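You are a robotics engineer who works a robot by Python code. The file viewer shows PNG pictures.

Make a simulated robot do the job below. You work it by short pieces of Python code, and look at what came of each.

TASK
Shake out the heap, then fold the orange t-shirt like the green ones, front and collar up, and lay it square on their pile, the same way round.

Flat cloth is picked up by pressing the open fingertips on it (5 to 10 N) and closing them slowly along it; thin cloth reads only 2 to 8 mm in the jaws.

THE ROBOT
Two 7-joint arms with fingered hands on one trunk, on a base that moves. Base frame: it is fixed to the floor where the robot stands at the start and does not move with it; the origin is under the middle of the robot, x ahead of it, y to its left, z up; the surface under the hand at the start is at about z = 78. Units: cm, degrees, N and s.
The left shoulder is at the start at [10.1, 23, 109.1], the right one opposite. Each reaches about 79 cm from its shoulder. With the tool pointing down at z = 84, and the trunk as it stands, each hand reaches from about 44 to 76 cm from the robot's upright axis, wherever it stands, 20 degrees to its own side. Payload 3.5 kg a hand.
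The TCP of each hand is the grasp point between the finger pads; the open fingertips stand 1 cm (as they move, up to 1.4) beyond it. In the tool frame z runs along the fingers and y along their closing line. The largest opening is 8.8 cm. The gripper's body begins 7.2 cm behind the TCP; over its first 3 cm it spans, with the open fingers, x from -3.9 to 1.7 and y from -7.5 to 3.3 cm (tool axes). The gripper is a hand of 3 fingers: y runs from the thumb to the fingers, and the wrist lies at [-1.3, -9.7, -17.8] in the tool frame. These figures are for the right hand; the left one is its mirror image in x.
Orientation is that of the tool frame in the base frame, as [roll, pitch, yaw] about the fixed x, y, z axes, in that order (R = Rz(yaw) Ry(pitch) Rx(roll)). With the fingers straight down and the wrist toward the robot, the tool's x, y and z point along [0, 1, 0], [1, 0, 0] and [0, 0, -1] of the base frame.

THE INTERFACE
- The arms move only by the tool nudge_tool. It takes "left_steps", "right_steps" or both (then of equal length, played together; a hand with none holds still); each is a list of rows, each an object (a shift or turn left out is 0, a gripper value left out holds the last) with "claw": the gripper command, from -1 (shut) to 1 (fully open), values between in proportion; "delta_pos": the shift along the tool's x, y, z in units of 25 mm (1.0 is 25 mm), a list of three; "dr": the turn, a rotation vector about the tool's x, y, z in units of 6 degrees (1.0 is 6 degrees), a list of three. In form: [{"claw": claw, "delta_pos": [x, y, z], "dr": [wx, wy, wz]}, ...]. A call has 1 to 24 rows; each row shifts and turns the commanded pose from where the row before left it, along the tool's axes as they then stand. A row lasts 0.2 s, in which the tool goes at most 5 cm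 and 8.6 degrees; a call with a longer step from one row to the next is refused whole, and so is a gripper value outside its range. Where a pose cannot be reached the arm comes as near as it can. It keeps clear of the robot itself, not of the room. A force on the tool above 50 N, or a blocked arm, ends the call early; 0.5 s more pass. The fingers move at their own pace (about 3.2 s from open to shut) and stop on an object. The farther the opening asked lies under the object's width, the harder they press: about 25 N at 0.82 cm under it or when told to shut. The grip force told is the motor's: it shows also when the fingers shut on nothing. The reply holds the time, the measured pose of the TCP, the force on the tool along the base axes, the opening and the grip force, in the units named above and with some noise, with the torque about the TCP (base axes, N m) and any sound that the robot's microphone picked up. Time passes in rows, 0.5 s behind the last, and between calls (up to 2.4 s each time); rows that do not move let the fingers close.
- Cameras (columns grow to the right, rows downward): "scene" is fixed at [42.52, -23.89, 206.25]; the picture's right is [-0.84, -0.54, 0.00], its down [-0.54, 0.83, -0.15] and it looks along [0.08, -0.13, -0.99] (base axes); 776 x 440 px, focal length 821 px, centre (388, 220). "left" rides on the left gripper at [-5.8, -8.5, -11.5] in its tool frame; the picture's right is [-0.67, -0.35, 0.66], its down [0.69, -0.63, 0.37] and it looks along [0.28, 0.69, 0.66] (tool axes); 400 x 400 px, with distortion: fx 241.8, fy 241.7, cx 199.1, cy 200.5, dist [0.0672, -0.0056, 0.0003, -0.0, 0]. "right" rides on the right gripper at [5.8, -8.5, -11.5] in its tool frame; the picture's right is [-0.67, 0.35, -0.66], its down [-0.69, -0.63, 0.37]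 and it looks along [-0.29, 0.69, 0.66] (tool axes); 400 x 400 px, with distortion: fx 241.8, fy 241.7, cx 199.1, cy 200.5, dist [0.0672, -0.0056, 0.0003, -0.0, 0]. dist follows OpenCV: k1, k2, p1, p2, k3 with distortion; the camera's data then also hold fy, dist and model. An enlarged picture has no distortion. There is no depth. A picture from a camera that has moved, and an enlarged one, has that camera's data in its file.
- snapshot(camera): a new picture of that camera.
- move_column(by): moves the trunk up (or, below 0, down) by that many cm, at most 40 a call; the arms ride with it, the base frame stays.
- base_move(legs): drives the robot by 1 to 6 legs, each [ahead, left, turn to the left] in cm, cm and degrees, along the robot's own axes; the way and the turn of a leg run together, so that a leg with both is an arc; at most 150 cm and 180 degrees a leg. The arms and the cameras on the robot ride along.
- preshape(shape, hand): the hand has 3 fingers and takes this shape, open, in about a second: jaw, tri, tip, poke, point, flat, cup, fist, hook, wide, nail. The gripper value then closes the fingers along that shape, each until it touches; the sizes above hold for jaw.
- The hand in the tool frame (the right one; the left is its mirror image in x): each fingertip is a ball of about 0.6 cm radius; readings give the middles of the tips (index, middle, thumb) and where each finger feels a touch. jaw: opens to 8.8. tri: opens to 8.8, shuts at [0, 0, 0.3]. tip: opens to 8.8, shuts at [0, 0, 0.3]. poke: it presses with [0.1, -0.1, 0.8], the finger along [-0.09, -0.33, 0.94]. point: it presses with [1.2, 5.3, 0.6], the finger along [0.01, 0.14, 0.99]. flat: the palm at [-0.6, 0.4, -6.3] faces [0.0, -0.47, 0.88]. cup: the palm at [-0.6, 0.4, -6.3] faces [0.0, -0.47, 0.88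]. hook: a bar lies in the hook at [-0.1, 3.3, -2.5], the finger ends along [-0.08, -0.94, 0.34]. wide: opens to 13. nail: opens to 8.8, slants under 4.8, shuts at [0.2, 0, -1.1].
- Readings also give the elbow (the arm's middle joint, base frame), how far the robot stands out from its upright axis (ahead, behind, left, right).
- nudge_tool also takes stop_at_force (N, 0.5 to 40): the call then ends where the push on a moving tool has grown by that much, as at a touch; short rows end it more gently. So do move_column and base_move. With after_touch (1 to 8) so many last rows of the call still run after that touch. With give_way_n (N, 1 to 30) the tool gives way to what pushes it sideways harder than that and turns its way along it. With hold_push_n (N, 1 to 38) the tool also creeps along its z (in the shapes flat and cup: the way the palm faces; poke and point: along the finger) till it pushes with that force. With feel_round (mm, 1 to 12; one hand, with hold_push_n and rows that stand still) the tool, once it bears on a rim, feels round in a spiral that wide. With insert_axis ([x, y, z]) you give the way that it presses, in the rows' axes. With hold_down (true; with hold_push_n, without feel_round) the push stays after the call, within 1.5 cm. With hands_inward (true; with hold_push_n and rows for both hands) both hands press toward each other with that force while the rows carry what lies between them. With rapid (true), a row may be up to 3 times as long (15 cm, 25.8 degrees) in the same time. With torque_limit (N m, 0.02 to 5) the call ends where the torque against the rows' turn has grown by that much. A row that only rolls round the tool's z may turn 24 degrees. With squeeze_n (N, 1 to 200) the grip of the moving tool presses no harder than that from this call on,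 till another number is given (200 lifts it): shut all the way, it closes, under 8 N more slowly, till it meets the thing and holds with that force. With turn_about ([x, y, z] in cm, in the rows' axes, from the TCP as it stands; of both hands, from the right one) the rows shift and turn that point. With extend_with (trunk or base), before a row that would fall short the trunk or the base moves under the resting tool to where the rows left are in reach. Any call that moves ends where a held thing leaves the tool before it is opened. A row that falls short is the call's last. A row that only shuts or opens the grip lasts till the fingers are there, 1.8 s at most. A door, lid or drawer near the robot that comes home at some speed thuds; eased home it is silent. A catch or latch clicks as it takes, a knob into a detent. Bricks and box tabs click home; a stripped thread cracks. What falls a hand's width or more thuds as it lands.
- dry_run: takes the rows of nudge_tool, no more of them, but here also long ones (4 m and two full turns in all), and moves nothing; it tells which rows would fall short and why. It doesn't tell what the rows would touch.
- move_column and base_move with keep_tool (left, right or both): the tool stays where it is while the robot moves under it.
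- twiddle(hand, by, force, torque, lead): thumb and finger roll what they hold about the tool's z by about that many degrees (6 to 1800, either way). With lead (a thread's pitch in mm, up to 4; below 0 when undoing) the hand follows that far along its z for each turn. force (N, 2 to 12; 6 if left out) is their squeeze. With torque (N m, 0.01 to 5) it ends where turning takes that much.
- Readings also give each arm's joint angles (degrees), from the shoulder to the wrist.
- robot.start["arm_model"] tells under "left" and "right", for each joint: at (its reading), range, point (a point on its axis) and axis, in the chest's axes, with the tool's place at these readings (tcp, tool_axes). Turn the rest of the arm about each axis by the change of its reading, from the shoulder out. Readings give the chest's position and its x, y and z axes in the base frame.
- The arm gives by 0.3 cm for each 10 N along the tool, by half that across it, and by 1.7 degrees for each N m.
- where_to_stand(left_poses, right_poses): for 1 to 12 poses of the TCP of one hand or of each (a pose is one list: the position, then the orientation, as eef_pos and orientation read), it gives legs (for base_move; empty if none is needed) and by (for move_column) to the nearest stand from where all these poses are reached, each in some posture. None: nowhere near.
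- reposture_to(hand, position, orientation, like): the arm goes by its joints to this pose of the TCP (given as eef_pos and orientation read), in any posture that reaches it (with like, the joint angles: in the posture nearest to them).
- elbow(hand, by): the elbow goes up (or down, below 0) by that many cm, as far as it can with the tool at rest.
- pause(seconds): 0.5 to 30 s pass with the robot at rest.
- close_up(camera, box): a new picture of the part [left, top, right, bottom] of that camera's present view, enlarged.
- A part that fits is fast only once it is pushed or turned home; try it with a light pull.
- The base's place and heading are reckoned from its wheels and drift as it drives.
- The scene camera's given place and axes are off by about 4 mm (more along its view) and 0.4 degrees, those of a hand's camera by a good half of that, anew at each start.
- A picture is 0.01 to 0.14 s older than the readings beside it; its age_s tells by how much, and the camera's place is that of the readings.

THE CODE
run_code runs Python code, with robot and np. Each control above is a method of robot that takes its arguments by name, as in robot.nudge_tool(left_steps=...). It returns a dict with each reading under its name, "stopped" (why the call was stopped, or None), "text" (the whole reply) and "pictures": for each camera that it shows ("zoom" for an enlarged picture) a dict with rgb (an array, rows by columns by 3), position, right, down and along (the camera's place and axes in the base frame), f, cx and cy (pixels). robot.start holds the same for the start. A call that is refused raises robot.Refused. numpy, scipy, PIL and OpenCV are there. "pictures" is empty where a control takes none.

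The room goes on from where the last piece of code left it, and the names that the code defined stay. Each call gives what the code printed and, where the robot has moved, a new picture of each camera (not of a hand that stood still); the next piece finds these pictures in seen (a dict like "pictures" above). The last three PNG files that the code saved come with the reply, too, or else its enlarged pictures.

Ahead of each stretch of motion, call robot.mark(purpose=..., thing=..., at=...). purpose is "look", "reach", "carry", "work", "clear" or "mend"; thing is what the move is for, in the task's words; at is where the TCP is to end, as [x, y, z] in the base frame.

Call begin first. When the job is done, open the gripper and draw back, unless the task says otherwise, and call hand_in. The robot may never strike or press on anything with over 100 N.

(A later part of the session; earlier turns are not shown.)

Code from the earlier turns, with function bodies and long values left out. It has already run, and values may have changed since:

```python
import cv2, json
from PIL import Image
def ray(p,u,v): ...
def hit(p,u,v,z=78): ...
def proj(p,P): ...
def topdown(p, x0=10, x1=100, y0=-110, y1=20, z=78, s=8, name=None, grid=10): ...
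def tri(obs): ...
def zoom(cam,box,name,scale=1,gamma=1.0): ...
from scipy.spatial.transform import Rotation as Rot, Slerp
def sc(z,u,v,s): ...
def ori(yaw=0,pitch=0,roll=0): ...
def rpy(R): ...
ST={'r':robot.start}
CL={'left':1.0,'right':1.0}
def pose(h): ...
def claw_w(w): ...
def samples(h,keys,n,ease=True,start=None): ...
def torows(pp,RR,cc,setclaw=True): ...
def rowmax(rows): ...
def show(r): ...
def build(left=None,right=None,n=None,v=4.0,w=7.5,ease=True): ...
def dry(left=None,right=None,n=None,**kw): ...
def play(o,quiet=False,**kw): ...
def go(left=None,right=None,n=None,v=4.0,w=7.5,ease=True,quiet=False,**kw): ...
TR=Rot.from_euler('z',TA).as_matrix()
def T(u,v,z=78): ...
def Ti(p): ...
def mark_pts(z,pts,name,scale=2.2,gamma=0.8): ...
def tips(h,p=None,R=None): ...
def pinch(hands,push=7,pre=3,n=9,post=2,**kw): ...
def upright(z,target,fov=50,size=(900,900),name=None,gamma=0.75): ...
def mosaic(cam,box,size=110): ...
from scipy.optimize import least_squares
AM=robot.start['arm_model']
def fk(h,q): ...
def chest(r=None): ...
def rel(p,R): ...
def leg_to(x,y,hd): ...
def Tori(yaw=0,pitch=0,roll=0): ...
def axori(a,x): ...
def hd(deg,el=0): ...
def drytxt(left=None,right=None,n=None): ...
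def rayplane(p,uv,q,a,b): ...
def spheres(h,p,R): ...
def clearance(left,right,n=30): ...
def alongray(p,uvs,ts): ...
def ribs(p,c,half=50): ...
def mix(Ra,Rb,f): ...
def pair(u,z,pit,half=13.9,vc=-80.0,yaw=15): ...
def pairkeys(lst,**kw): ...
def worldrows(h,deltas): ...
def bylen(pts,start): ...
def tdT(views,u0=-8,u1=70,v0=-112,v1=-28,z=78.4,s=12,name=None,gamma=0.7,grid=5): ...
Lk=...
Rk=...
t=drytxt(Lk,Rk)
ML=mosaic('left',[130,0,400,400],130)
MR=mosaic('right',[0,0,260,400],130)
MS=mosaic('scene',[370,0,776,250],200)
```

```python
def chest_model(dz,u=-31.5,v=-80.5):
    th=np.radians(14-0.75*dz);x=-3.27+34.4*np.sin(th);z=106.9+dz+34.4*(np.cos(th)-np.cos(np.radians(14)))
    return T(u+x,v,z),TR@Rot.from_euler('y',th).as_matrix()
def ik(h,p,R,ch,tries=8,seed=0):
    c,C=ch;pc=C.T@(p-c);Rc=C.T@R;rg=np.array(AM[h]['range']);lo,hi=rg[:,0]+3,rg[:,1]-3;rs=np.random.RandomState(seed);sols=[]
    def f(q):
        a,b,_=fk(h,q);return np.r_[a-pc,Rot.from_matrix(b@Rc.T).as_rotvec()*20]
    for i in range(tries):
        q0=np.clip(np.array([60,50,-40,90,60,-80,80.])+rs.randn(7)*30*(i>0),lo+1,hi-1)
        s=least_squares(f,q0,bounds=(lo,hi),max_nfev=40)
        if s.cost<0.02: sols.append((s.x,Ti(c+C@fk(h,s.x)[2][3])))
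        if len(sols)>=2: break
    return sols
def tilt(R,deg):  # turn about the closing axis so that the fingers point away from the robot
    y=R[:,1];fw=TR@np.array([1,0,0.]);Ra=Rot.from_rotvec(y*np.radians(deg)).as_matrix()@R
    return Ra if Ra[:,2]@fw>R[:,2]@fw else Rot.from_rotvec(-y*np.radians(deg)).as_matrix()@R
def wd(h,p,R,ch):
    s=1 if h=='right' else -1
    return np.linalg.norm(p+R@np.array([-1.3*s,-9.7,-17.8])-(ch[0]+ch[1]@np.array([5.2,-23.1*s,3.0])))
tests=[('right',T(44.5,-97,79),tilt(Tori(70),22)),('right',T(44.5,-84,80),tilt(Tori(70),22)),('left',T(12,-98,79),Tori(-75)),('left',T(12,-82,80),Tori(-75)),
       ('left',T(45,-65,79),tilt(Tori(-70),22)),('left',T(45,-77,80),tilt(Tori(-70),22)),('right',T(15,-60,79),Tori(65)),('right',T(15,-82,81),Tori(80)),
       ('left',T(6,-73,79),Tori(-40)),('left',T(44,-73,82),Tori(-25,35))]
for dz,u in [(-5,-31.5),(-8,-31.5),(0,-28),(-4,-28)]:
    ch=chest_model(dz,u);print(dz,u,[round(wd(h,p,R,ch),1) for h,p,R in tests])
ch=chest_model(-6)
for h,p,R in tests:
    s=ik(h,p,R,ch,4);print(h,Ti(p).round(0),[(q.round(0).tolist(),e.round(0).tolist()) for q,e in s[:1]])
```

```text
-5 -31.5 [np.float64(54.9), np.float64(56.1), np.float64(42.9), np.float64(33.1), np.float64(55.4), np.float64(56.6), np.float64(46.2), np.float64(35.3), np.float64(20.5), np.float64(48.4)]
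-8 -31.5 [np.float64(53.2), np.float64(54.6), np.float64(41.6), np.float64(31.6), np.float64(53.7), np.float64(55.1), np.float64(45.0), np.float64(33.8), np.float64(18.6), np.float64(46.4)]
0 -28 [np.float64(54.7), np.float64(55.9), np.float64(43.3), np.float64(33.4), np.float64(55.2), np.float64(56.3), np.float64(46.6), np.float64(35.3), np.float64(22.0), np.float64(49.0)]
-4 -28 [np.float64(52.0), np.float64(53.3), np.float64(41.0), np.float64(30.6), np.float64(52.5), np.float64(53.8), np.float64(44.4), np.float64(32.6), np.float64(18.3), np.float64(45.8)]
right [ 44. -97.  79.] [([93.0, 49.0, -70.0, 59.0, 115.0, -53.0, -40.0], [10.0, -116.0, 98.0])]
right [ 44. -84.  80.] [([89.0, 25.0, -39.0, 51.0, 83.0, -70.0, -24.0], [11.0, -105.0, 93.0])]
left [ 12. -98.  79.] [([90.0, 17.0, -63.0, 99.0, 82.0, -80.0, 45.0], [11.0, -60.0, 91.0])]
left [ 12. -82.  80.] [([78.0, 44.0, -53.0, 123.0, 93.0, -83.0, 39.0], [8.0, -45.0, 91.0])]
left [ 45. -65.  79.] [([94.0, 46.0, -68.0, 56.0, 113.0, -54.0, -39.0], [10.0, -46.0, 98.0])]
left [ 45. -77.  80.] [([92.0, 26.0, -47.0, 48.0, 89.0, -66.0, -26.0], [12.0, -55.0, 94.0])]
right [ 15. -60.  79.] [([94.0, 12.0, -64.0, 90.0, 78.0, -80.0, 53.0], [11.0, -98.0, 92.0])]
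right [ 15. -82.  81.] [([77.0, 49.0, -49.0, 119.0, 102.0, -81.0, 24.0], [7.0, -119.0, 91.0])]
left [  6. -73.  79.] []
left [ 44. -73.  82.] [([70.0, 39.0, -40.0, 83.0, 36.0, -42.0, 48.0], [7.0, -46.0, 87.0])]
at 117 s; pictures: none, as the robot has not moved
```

```python
robot.mark(purpose='reach',thing='orange t-shirt (right side: sleeve and hem corner)',at=list(T(42,-97,79).round(1)))
r=robot.move_column(by=-17);ST['r']=r;show(r);print(r['chest axes'],Ti(r['left_elbow']),Ti(r['right_elbow']))
RF=tilt(Tori(72),22);RN=Tori(-78)
Rk=[(0.5,T(31,-97,90),mix(pose('right')[1],RF,0.6),claw_w(3.6)),(1,T(41.5,-97.3,85),RF,claw_w(3.6))]
Lk=[(0.2,T(13,-66,88),None,claw_w(4.6)),(0.7,T(11.5,-88,90),mix(pose('left')[1],RN,0.75)),(1,T(10,-97.5,86.5),RN,claw_w(4.6))]
print(clearance(Lk,Rk,12));t=drytxt(Lk,Rk)
```

```text
left [34.12, -76.61, 86.16] [-175.1, -0.4, 56.9] F [1.1, 0.1, 1.1] w 4.91 g 0.0 elb [23.9, -42.9, 101.3] q [80.5, 85.7, -39.7, 144.0, 106.2, -92.8, 84.3]
right [29.35, -109.7, 86.14] [-174.7, 0.1, 106.4] F [0.6, 0.7, 0.4] w 4.95 g 0.0 elb [12.4, -140.0, 100.79] q [85.1, 80.4, -43.4, 143.4, 106.6, -97.3, 90.3]
t 119.8 stopped None base [-11.66, -87.92, -8.0] chest [-3.79, -89.02, 98.77] trunk [-8.2, 37.2]
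[[0.9242, -0.1339, -0.3577], [0.1434, 0.9897, 0.0], [0.354, -0.0513, 0.9338]] [ -2.07250162 -31.11598845 101.3       ] [   0.42846135 -128.86262616  100.79      ]
[23.4 23.4 23.3 22.9 21.2 18.3 15.  12.2 11.  11.2 12.1 13.1 13.4]
15 every row is in reach
at 120 s; pictures: scene, right, left
```

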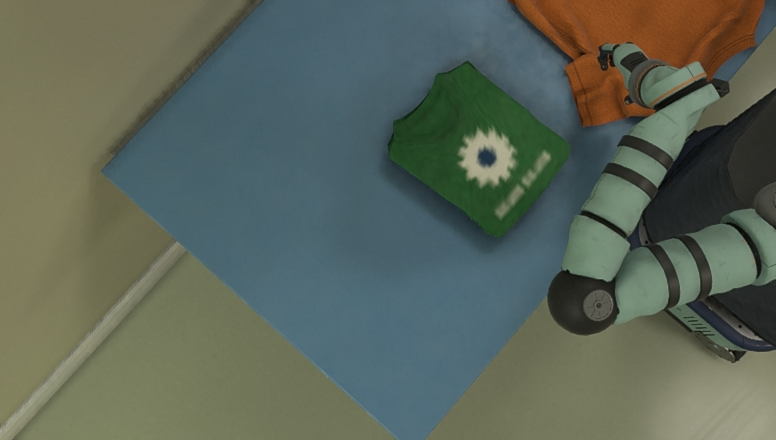

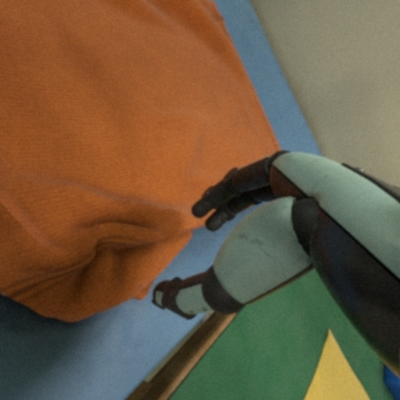

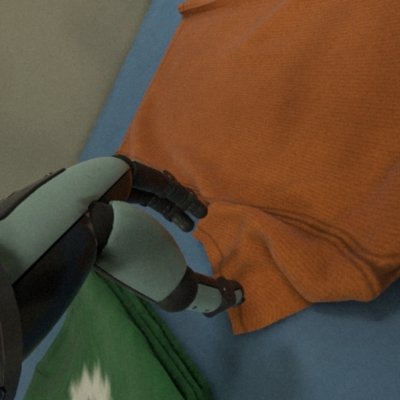

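```python
MR1=mosaic('right',[0,150,220,400],130)
r=go(Lk,Rk,n=17);print(Ti(r['left_elbow']),Ti(r['right_elbow']))
ML2=mosaic('left',[130,130,400,400],150);MR2=mosaic('right',[0,130,270,400],150)
def overlay(V,pts,name,col=(255,0,255)):
    im=V['rgb'].copy()
    for P in pts:
        u,v=proj(V,P);cv2.circle(im,(int(u),int(v)),7,col,2)
    Image.fromarray(im).save(name)
VL=upright(ML2,T(11,-96,79),fov=55,size=(1000,850),gamma=0.6);overlay(VL,[np.r_[t[:2],78.4] for t in tips('left')],'z1.png')
VR=upright(MR2,T(42,-95,79),fov=55,size=(1000,850),gamma=0.6);overlay(VR,[np.r_[t[:2],78.4] for t in tips('right')],'z2.png')
tdT([MR2],u0=25,u1=55,v0=-106,v1=-76,s=28,z=78.6,name='z3.png',grid=2)
```

```text
left [26.46, -110.4, 86.37] [179.9, 0.3, 3.9] F [-3.2, 1.9, 2.0] w 4.52 g 0.1 elb [34.3, -74.8, 94.0] q [99.9, 18.1, -53.4, 105.7, 96.1, -93.6, 53.3]
right [57.78, -114.61, 84.85] [-180.0, 22.1, 154.1] F [0.6, 2.1, -0.6] w 3.63 g 0.0 elb [22.8, -130.4, 92.6] q [84.4, 48.4, -33.8, 74.9, 99.7, -83.2, -20.8]
t 124.3 stopped None base [-11.66, -87.92, -8.0] chest [-3.57, -89.16, 98.71] trunk [-8.2, 37.2]
  | left joints allow a turn about the tool's z of: [90.0, -80.0] | right joints allow a turn about the tool's z of: [110.0, -50.0]
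[ 12.78153683 -61.2013261   94.        ] [   9.34906129 -117.87431889   92.6       ]
at 124 s; pictures: scene, right, left, z1.png, z2.png, z3.png
```

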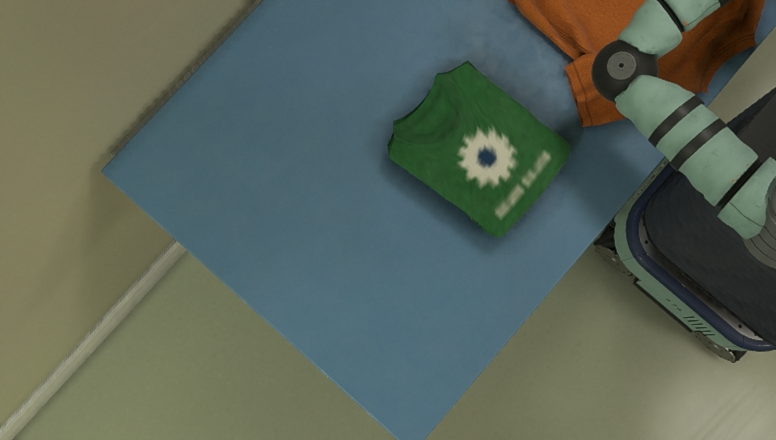

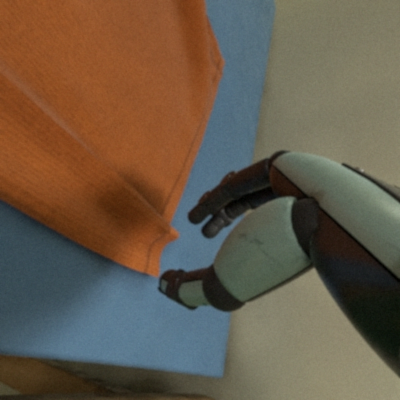

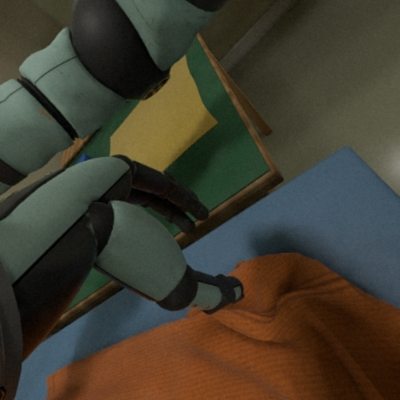

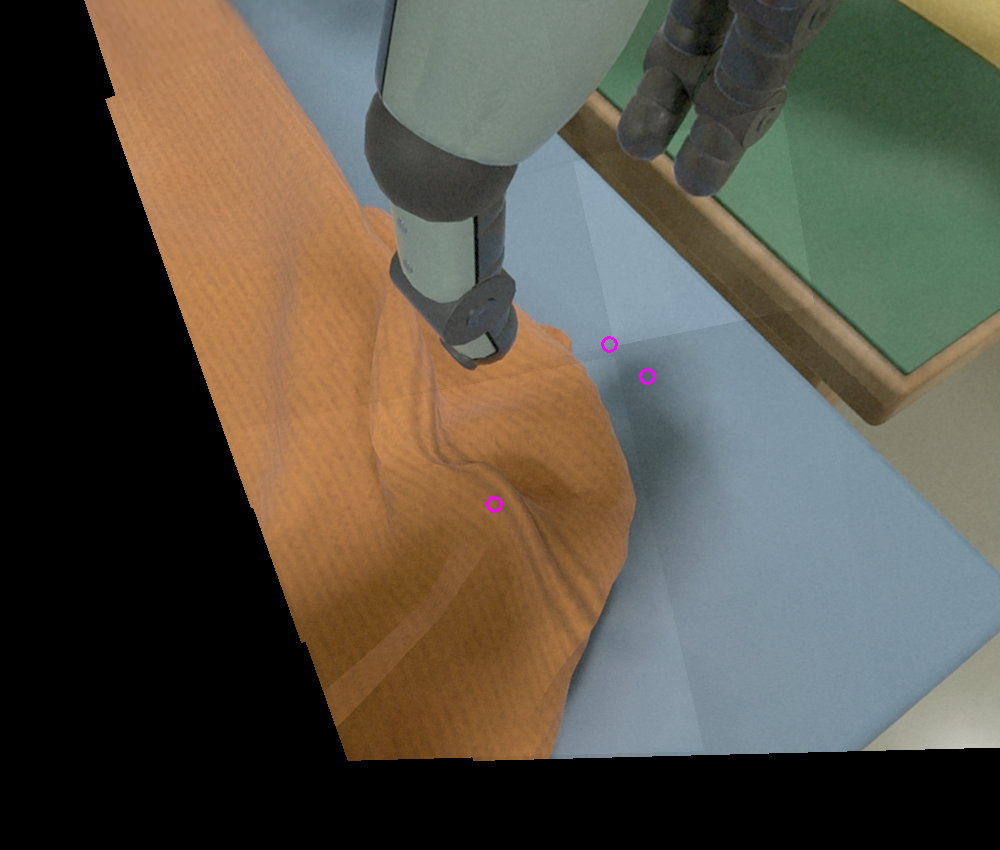

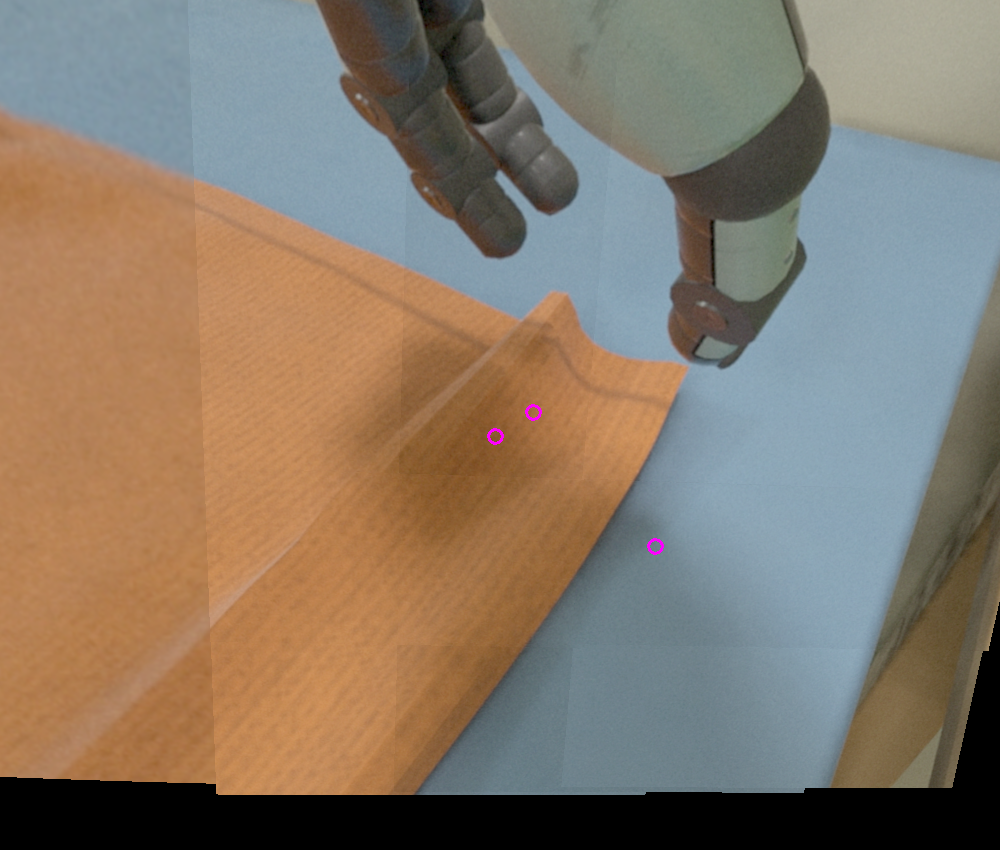

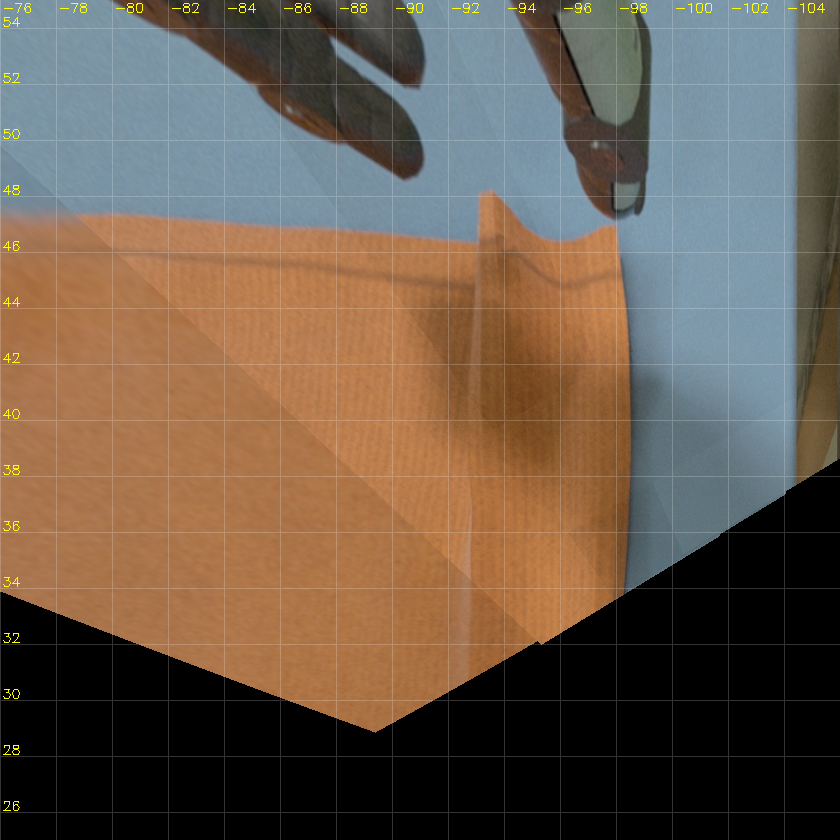

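```python
Rk=[(1,T(43,-97.7,79.9),RF,claw_w(3.6))]
Lk=[(0.5,T(10,-98.3,83),RN,claw_w(3.9)),(1,T(10,-98.3,79.8),RN,claw_w(3.9))]
r=go(Lk,Rk,n=7,quiet=True)
def pinch2(shifts,push=7,pre=4,n=8,post=2):
    o={}
    for h,s in shifts.items():
        o[h]=[{'claw':round(CL[h],3)} for _ in range(pre)]+[{'claw':round(float(c),3),'delta_pos':[0,round(s/n/2.5,4),0]} for c in np.linspace(CL[h],-1,n+1)[1:]]+[{'claw':-1} for _ in range(post)]
    r=play(o,hold_push_n=push)
    for h in shifts: print(h,Ti(r[h+'_eef_pos']).round(1),r[h+'_fingertips'],Ti(r[h+'_elbow']).round(0))
    return r
if not r['stopped']:
    r=pinch2({'left':-0.8,'right':0.8})
def handviews(tl,tr,fov=55):
    ML2=mosaic('left',[130,130,400,400],160);MR2=mosaic('right',[0,130,270,400],160)
    a=upright(ML2,T(*tl),fov=fov,size=(1000,800),gamma=0.6,name='z1.png');b=upright(MR2,T(*tr),fov=fov,size=(1000,800),gamma=0.6,name='z2.png');return a,b
VL,VR=handviews((10,-96,79),(42,-95,79))
```

```text
left [26.13, -110.29, 79.39] [-179.7, 0.0, 3.4] F [-2.0, 1.5, 8.8] w 0.0 g 25.2 elb [33.3, -73.9, 89.1] q [91.4, 16.9, -58.7, 106.3, 85.9, -88.9, 49.2]
right [59.71, -114.53, 79.25] [179.7, 22.1, 153.6] F [-1.0, 1.5, 6.9] w 0.0 g 25.2 elb [23.2, -128.7, 90.0] q [81.3, 43.2, -34.0, 67.3, 94.7, -76.4, -29.1]
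t 129.4 stopped None base [-11.66, -87.92, -8.0] chest [-3.75, -89.05, 98.73] trunk [-8.2, 37.2]
  | left joints allow a turn about the tool's z of: [100.0, -80.0] | right joints allow a turn about the tool's z of: [100.0, -40.0]
left [  9.8 -97.5  79.4] [[-0.47, 0.12, 0.3], [0.89, 0.19, 0.25], [0.04, -1.14, 0.35]] [ 12. -60.  89.]
right [ 43.6 -96.9  79.2] [[0.43, 0.6, 0.39], [-0.87, 0.06, 0.33], [-0.03, -0.38, 0.31]] [  10. -116.   90.]
at 131 s; pictures: scene, right, left, z1.png, z2.png
```

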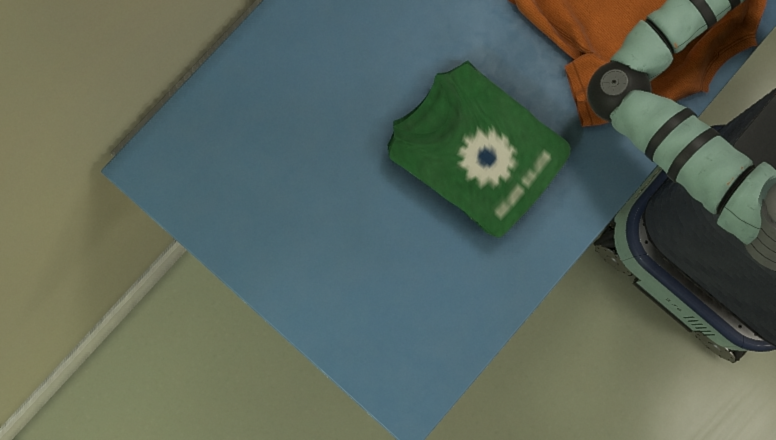

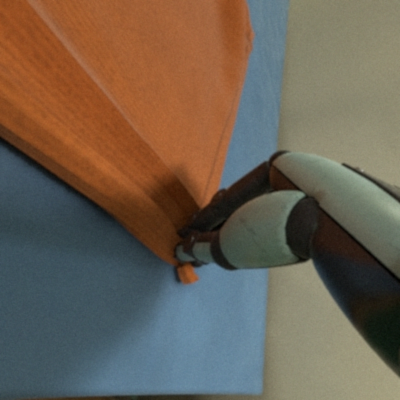

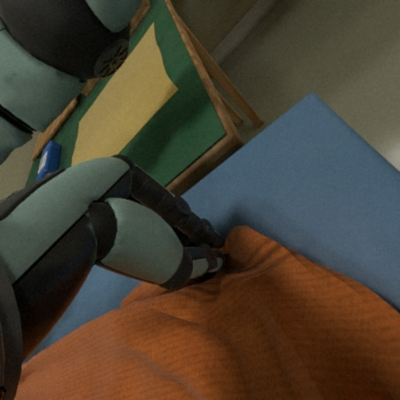

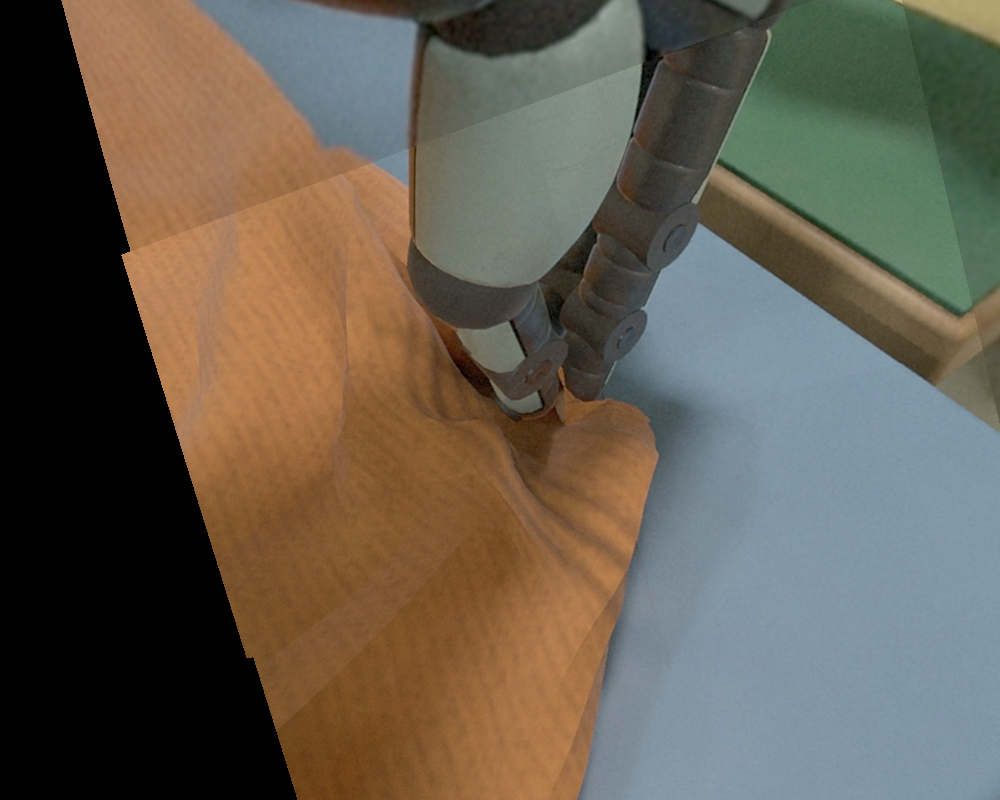

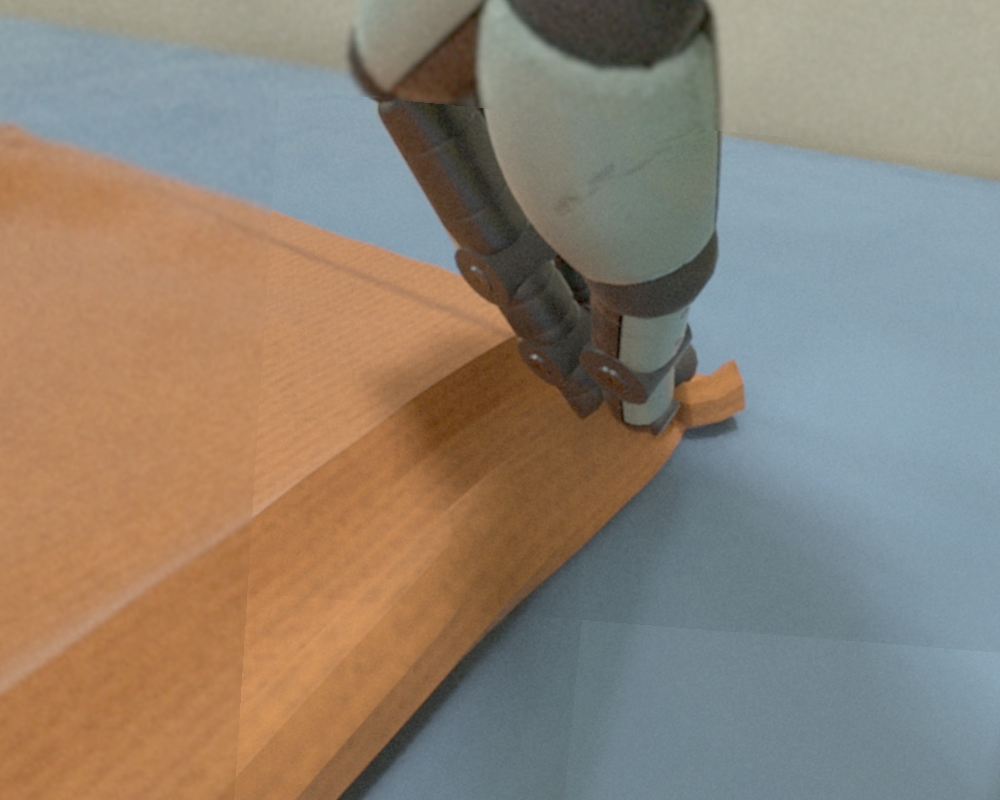

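```python
robot.mark(purpose='work',thing='orange t-shirt (fold the right side in)',at=list(T(43.6,-85.5,81).round(1)))
r=go([(1,T(9.8,-96.3,82.6),RN)],[(1,T(43.6,-95.8,82.4),RF)],n=4)
VL,VR=handviews((10,-95,80),(42,-94,80))
```

```text
left [26.39, -109.14, 82.4] [179.9, -0.2, 3.9] F [-1.3, 0.8, -0.7] w 0.0 g 25.4 elb [34.2, -73.1, 91.4] q [94.7, 19.8, -56.7, 109.5, 90.3, -90.9, 52.3]
right [59.94, -113.63, 82.04] [179.9, 22.0, 153.7] F [0.5, 1.1, -0.9] w 0.0 g 24.7 elb [23.9, -128.3, 91.5] q [84.6, 43.4, -34.4, 67.8, 96.0, -79.7, -25.4]
t 132.2 stopped None base [-11.66, -87.92, -8.0] chest [-3.57, -89.16, 98.7] trunk [-8.2, 37.2]
  | left joints allow a turn about the tool's z of: [100.0, -80.0] | right joints allow a turn about the tool's z of: [110.0, -40.0]
at 134 s; pictures: scene, right, left, z1.png, z2.png
```

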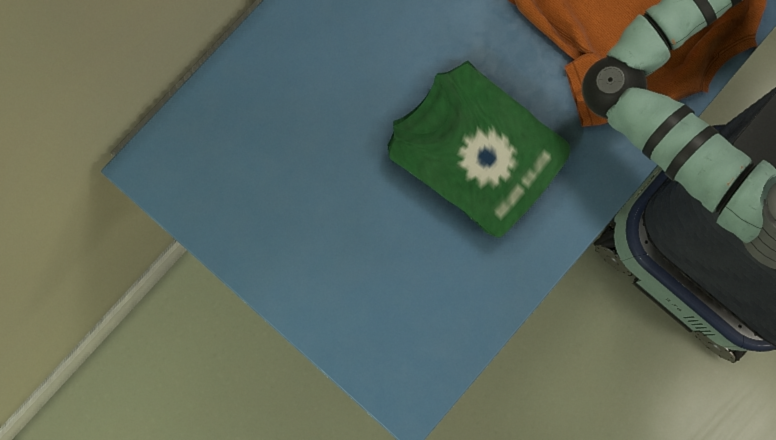

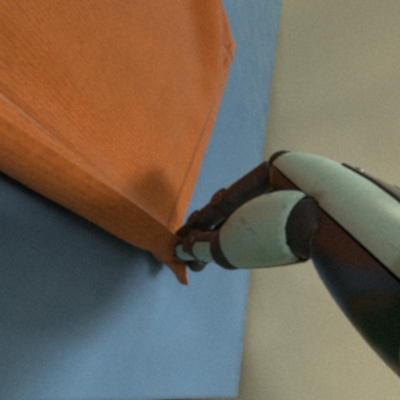

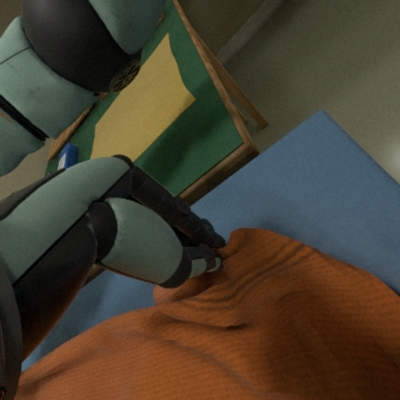

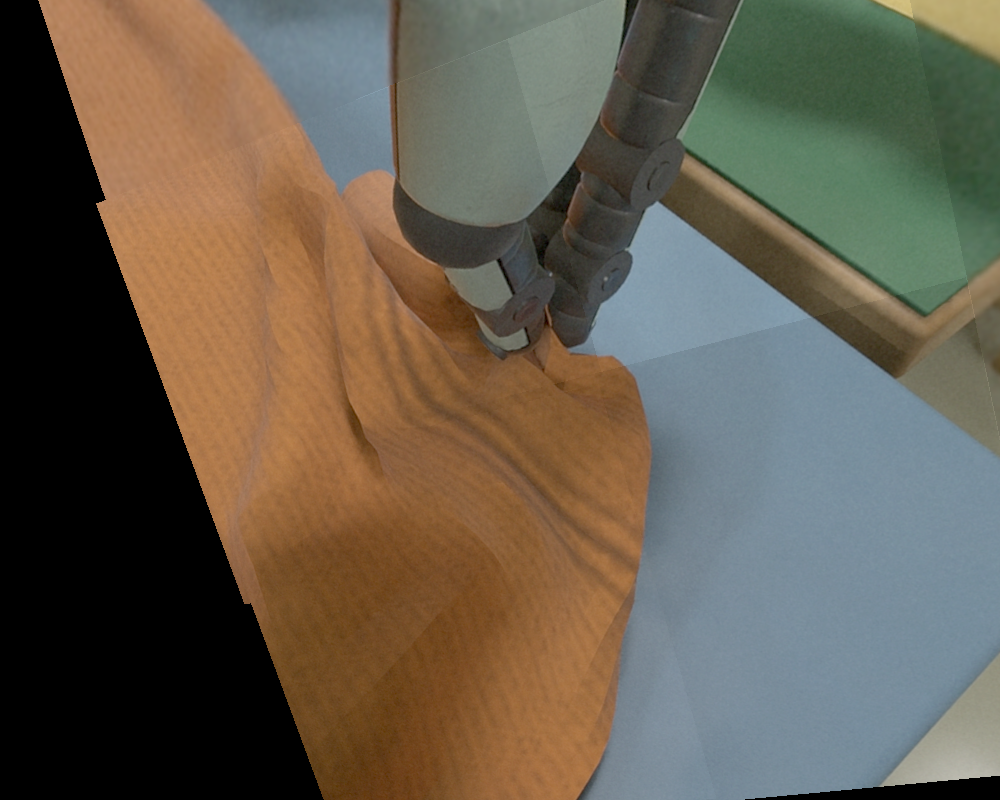

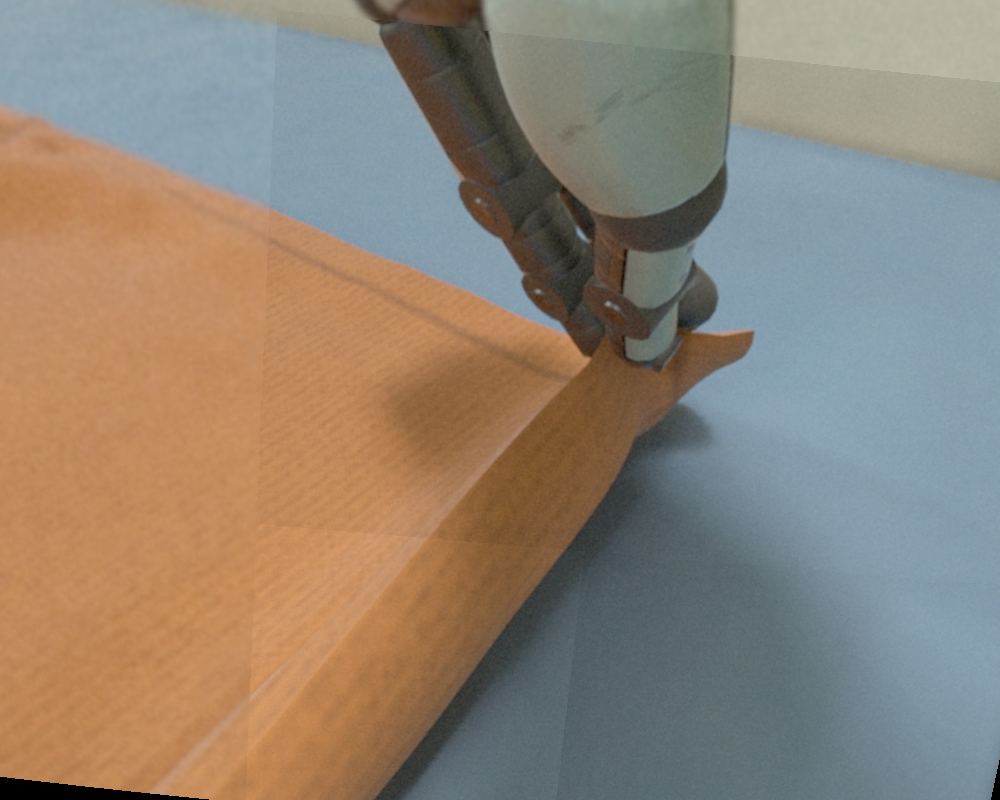

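```python
Lk=[(0.27,T(9.8,-93.3,85.3),RN),(0.52,T(9.7,-89.3,86),RN),(0.78,T(9.6,-85.3,84.6),RN),(1,T(9.6,-82.8,82.3),RN)]
Rk=[(0.27,T(43.7,-93,85.2),RF),(0.52,T(43.8,-89,86),RF),(0.78,T(43.8,-85,84.3),RF),(1,T(43.8,-82.5,81.6),RF)]
t=drytxt(Lk,Rk)
if 'every row' in t:
    r=go(Lk,Rk,n=12);print(Ti(r['left_elbow']),Ti(r['right_elbow']))
    ML2=mosaic('left',[60,100,400,400],160);MR2=mosaic('right',[0,0,270,400],160)
    VL=upright(ML2,T(14,-88,79),fov=70,size=(1100,850),gamma=0.6,name='z1.png');VR=upright(MR2,T(38,-85,79),fov=75,size=(1100,850),gamma=0.6,name='z2.png')
    MS=mosaic('scene',[560,0,776,150],200);tdT([MS],u0=-3,u1=42,v0=-100,v1=-50,s=18,z=79,name='z3.png')
```

```text
6 every row is in reach
left [28.09, -95.59, 82.17] [179.8, 0.5, 3.9] F [-2.8, 0.8, -1.0] w 0.0 g 25.3 elb [33.6, -59.3, 90.1] q [82.9, 43.2, -48.3, 130.4, 99.1, -90.9, 47.4]
right [61.95, -100.36, 81.43] [-179.8, 21.9, 153.8] F [0.1, 0.7, -0.9] w 0.0 g 24.8 elb [27.6, -119.8, 92.4] q [92.9, 28.0, -41.3, 59.3, 85.5, -75.0, -16.9]
t 137.8 stopped None base [-11.66, -87.92, -8.0] chest [-3.57, -89.05, 98.75] trunk [-8.2, 37.2]
  | left joints allow a turn about the tool's z of: [90.0, -80.0] | right joints allow a turn about the tool's z of: [120.0, -30.0]
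[  9.87262482 -45.96064925  90.1       ] [  12.58421906 -106.69694199   92.4       ]
at 138 s; pictures: scene, right, left, z1.png, z2.png, z3.png
```

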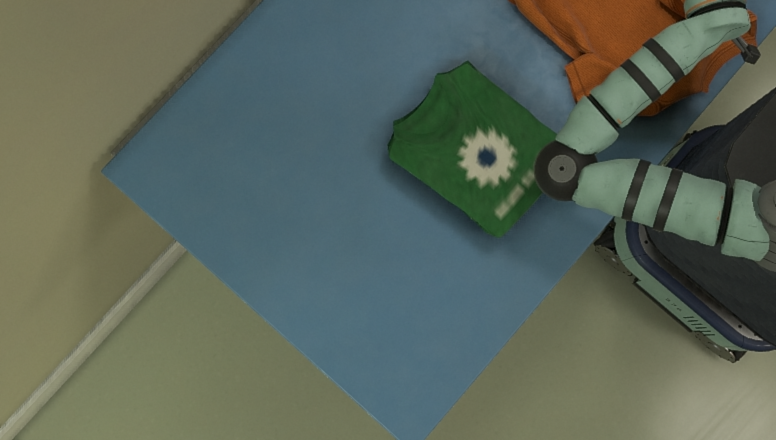

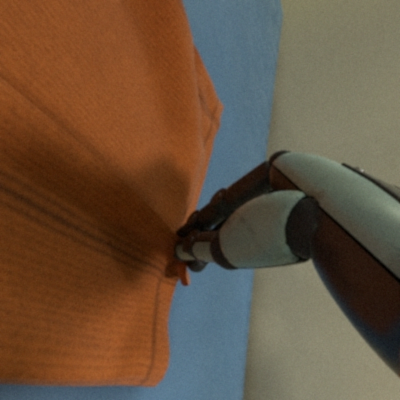

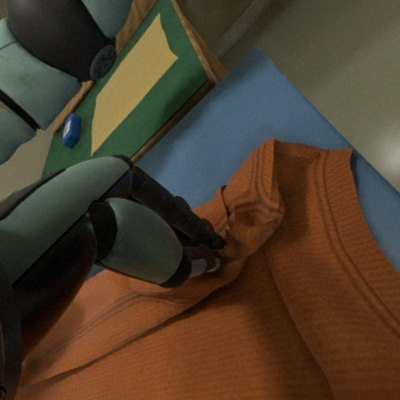

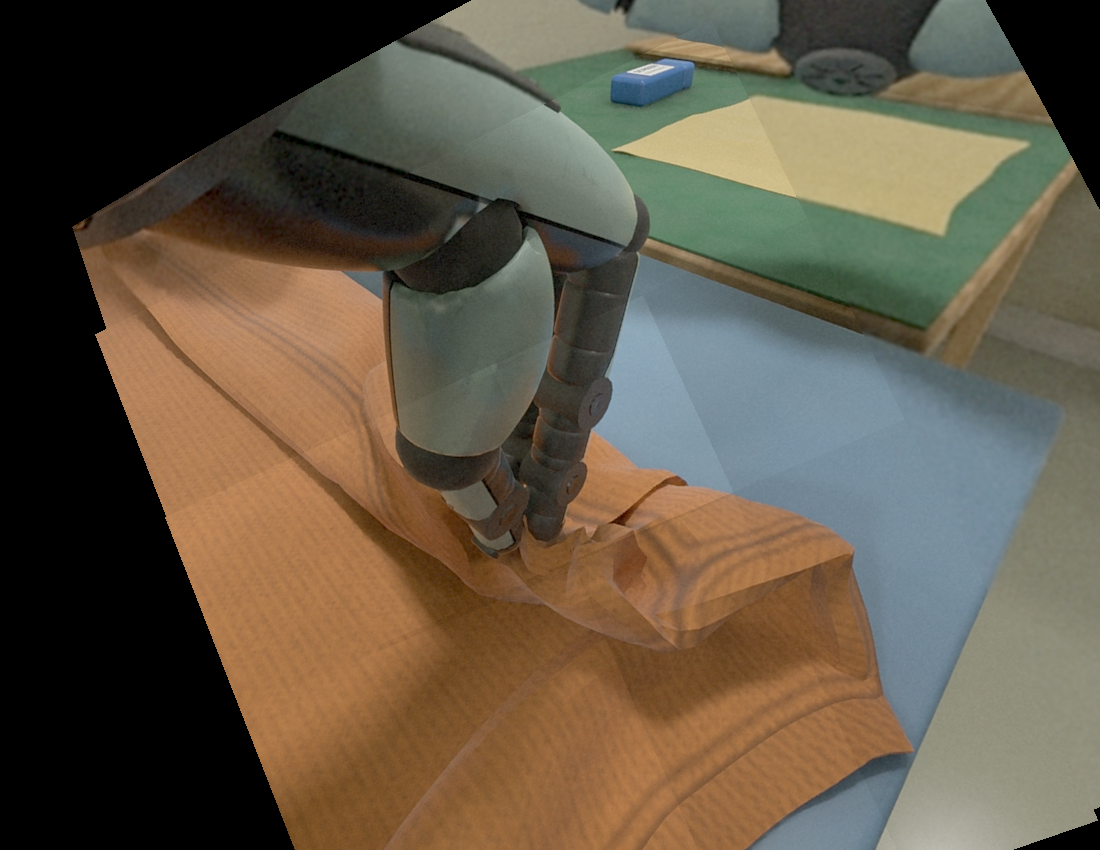

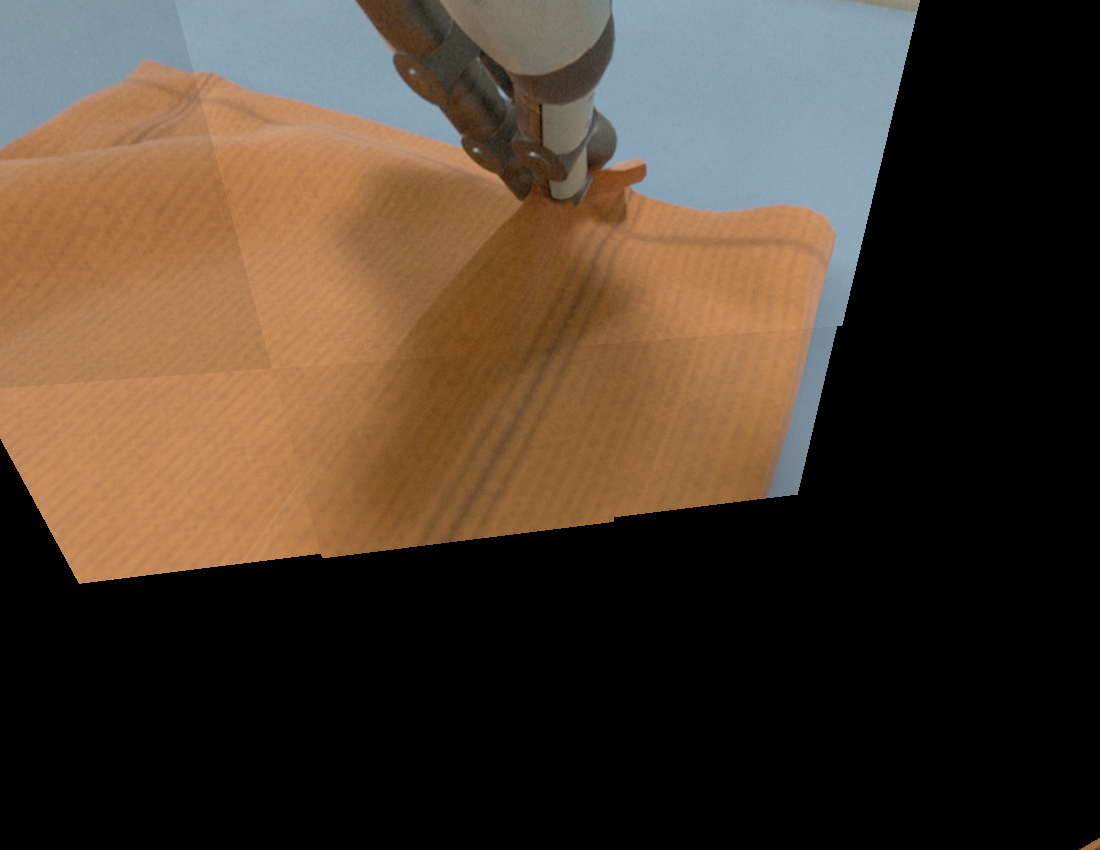

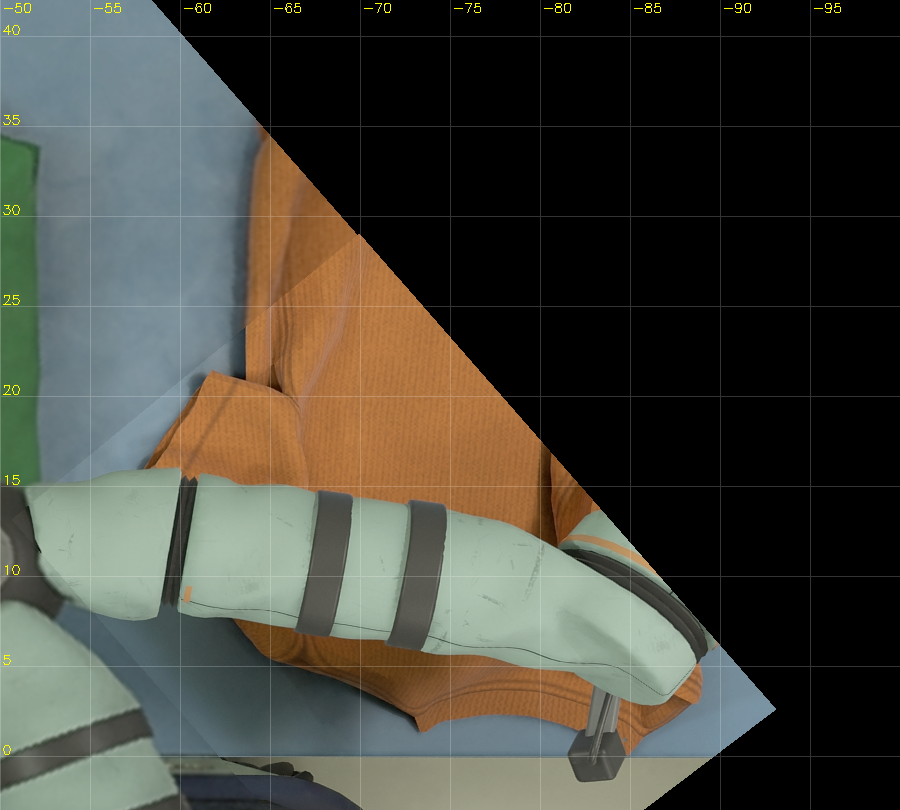

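```python
for uv in [(835,238),(805,350),(770,490),(145,62)]: print('R',uv,Ti(hit(VR,*uv,79.2)).round(1))
for uv,zz in [((345,272),79.3),((592,433),79.5),((637,468),79.8),((686,482),81),((853,555),80.5),((912,750),78.6),((882,690),78.8)]: print('L',uv,Ti(hit(VL,*uv,zz)).round(1))
```

```text
R (835, 238) [ 46.8 -90.   79.2]
R (805, 350) [ 42.4 -89.9  79.2]
R (770, 490) [ 38.3 -89.9  79.2]
R (145, 62) [ 46.4 -64.8  79.2]
L (345, 272) [ 29.8 -89.4  79.3]
L (592, 433) [ 12.2 -88.3  79.5]
L (637, 468) [  9.8 -87.7  79.8]
L (686, 482) [  7.8 -87.1  81. ]
L (853, 555) [  3.3 -88.3  80.5]
L (912, 750) [  0.1 -85.5  78.6]
L (882, 690) [  1.2 -86.4  78.8]
at 138 s; pictures: none, as the robot has not moved
```

```python
r=go([(1,T(9.6,-83.0,81.2),RN)],[(1,T(43.8,-81.2,80.5),RF)],n=4,quiet=True)
robot.mark(purpose='clear',thing='orange t-shirt (right flap)',at=list(T(43.5,-81.5,87).round(1)))
o=build([(0.55,T(9.6,-83,81.9),RN),(1,T(9.8,-82.5,87),RN)],[(0.55,T(43.8,-81.2,81.2),RF),(1,T(43,-81.5,86.5),RF)],9)
for h in o:
    for x in o[h]: x['claw']=round(claw_w(3.6),3)
LF=tilt(Tori(-72),22);RNr=Tori(66)
r=play(o)
Lk=[(0.35,T(18,-66,91),mix(RN,LF,0.3)),(0.7,T(35,-63,90),mix(RN,LF,0.8)),(1,T(43,-65,85),LF,claw_w(3.6))]
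Rk=[(0.35,T(30,-86,91),mix(RF,RNr,0.4)),(0.68,T(17,-76,91),mix(RF,RNr,0.85)),(1,T(14.5,-60.5,85.5),RNr,claw_w(3.6))]
print(clearance(Lk,Rk,14));t=drytxt(Lk,Rk)
```

```text
left [28.25, -95.5, 87.02] [180.0, -0.2, 3.8] F [-1.4, -1.0, 0.9] w 3.55 g 0.1 elb [34.6, -59.9, 94.3] q [90.7, 44.9, -45.7, 129.4, 107.7, -93.0, 50.3]
right [61.3, -99.24, 86.47] [-179.8, 21.9, 153.7] F [-0.3, 1.5, 0.0] w 3.55 g 0.0 elb [28.1, -119.4, 95.0] q [97.6, 28.6, -40.5, 60.9, 88.4, -81.0, -11.6]
t 142.4 stopped None base [-11.66, -87.92, -8.0] chest [-3.57, -89.04, 98.75] trunk [-8.2, 37.2]
  | left joints allow a turn about the tool's z of: [80.0, -110.0] | right joints allow a turn about the tool's z of: [120.0, -30.0]
[14.7 14.5 14.4 15.5 16.4 14.9 12.5 10.4 10.6 12.2 11.5 10.   9.3  9.7
  9.8]
19 every row is in reach
at 142 s; pictures: scene, right, left
```

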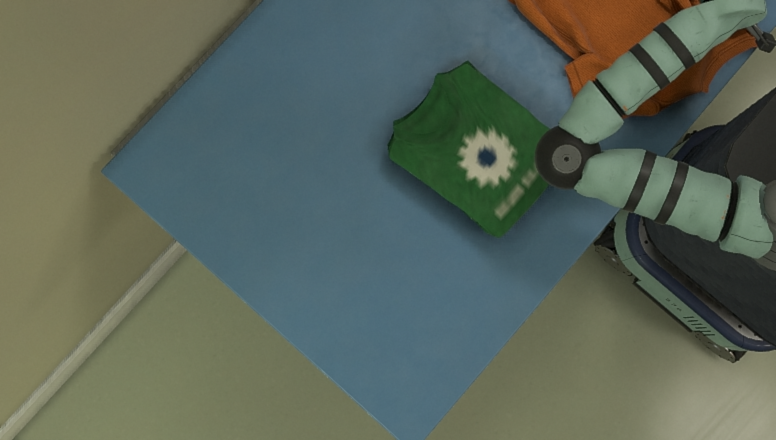

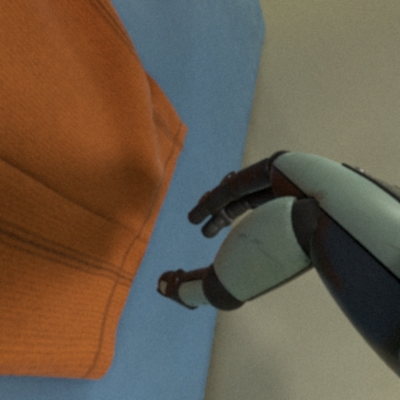

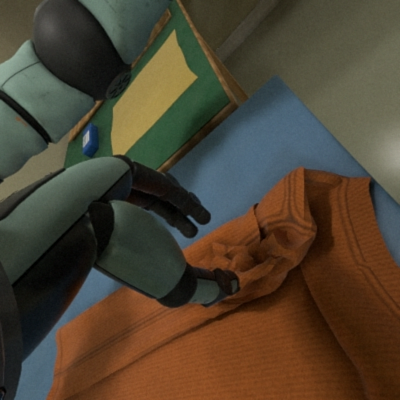

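```python
ML2=mosaic('left',[40,130,400,400],160);MR2=mosaic('right',[0,0,230,400],160)
VL=upright(ML2,T(12,-85,79),fov=60,size=(1100,850),gamma=0.6,name='z1.png')
tdT([ML2],u0=-4,u1=50,v0=-100,v1=-60,s=17,z=79.6,name='z2.png',grid=2)
tdT([MR2],u0=20,u1=52,v0=-100,v1=-58,s=22,z=79,name='z3.png',grid=2)
```

```text
at 142 s; pictures: z1.png, z2.png, z3.png
```

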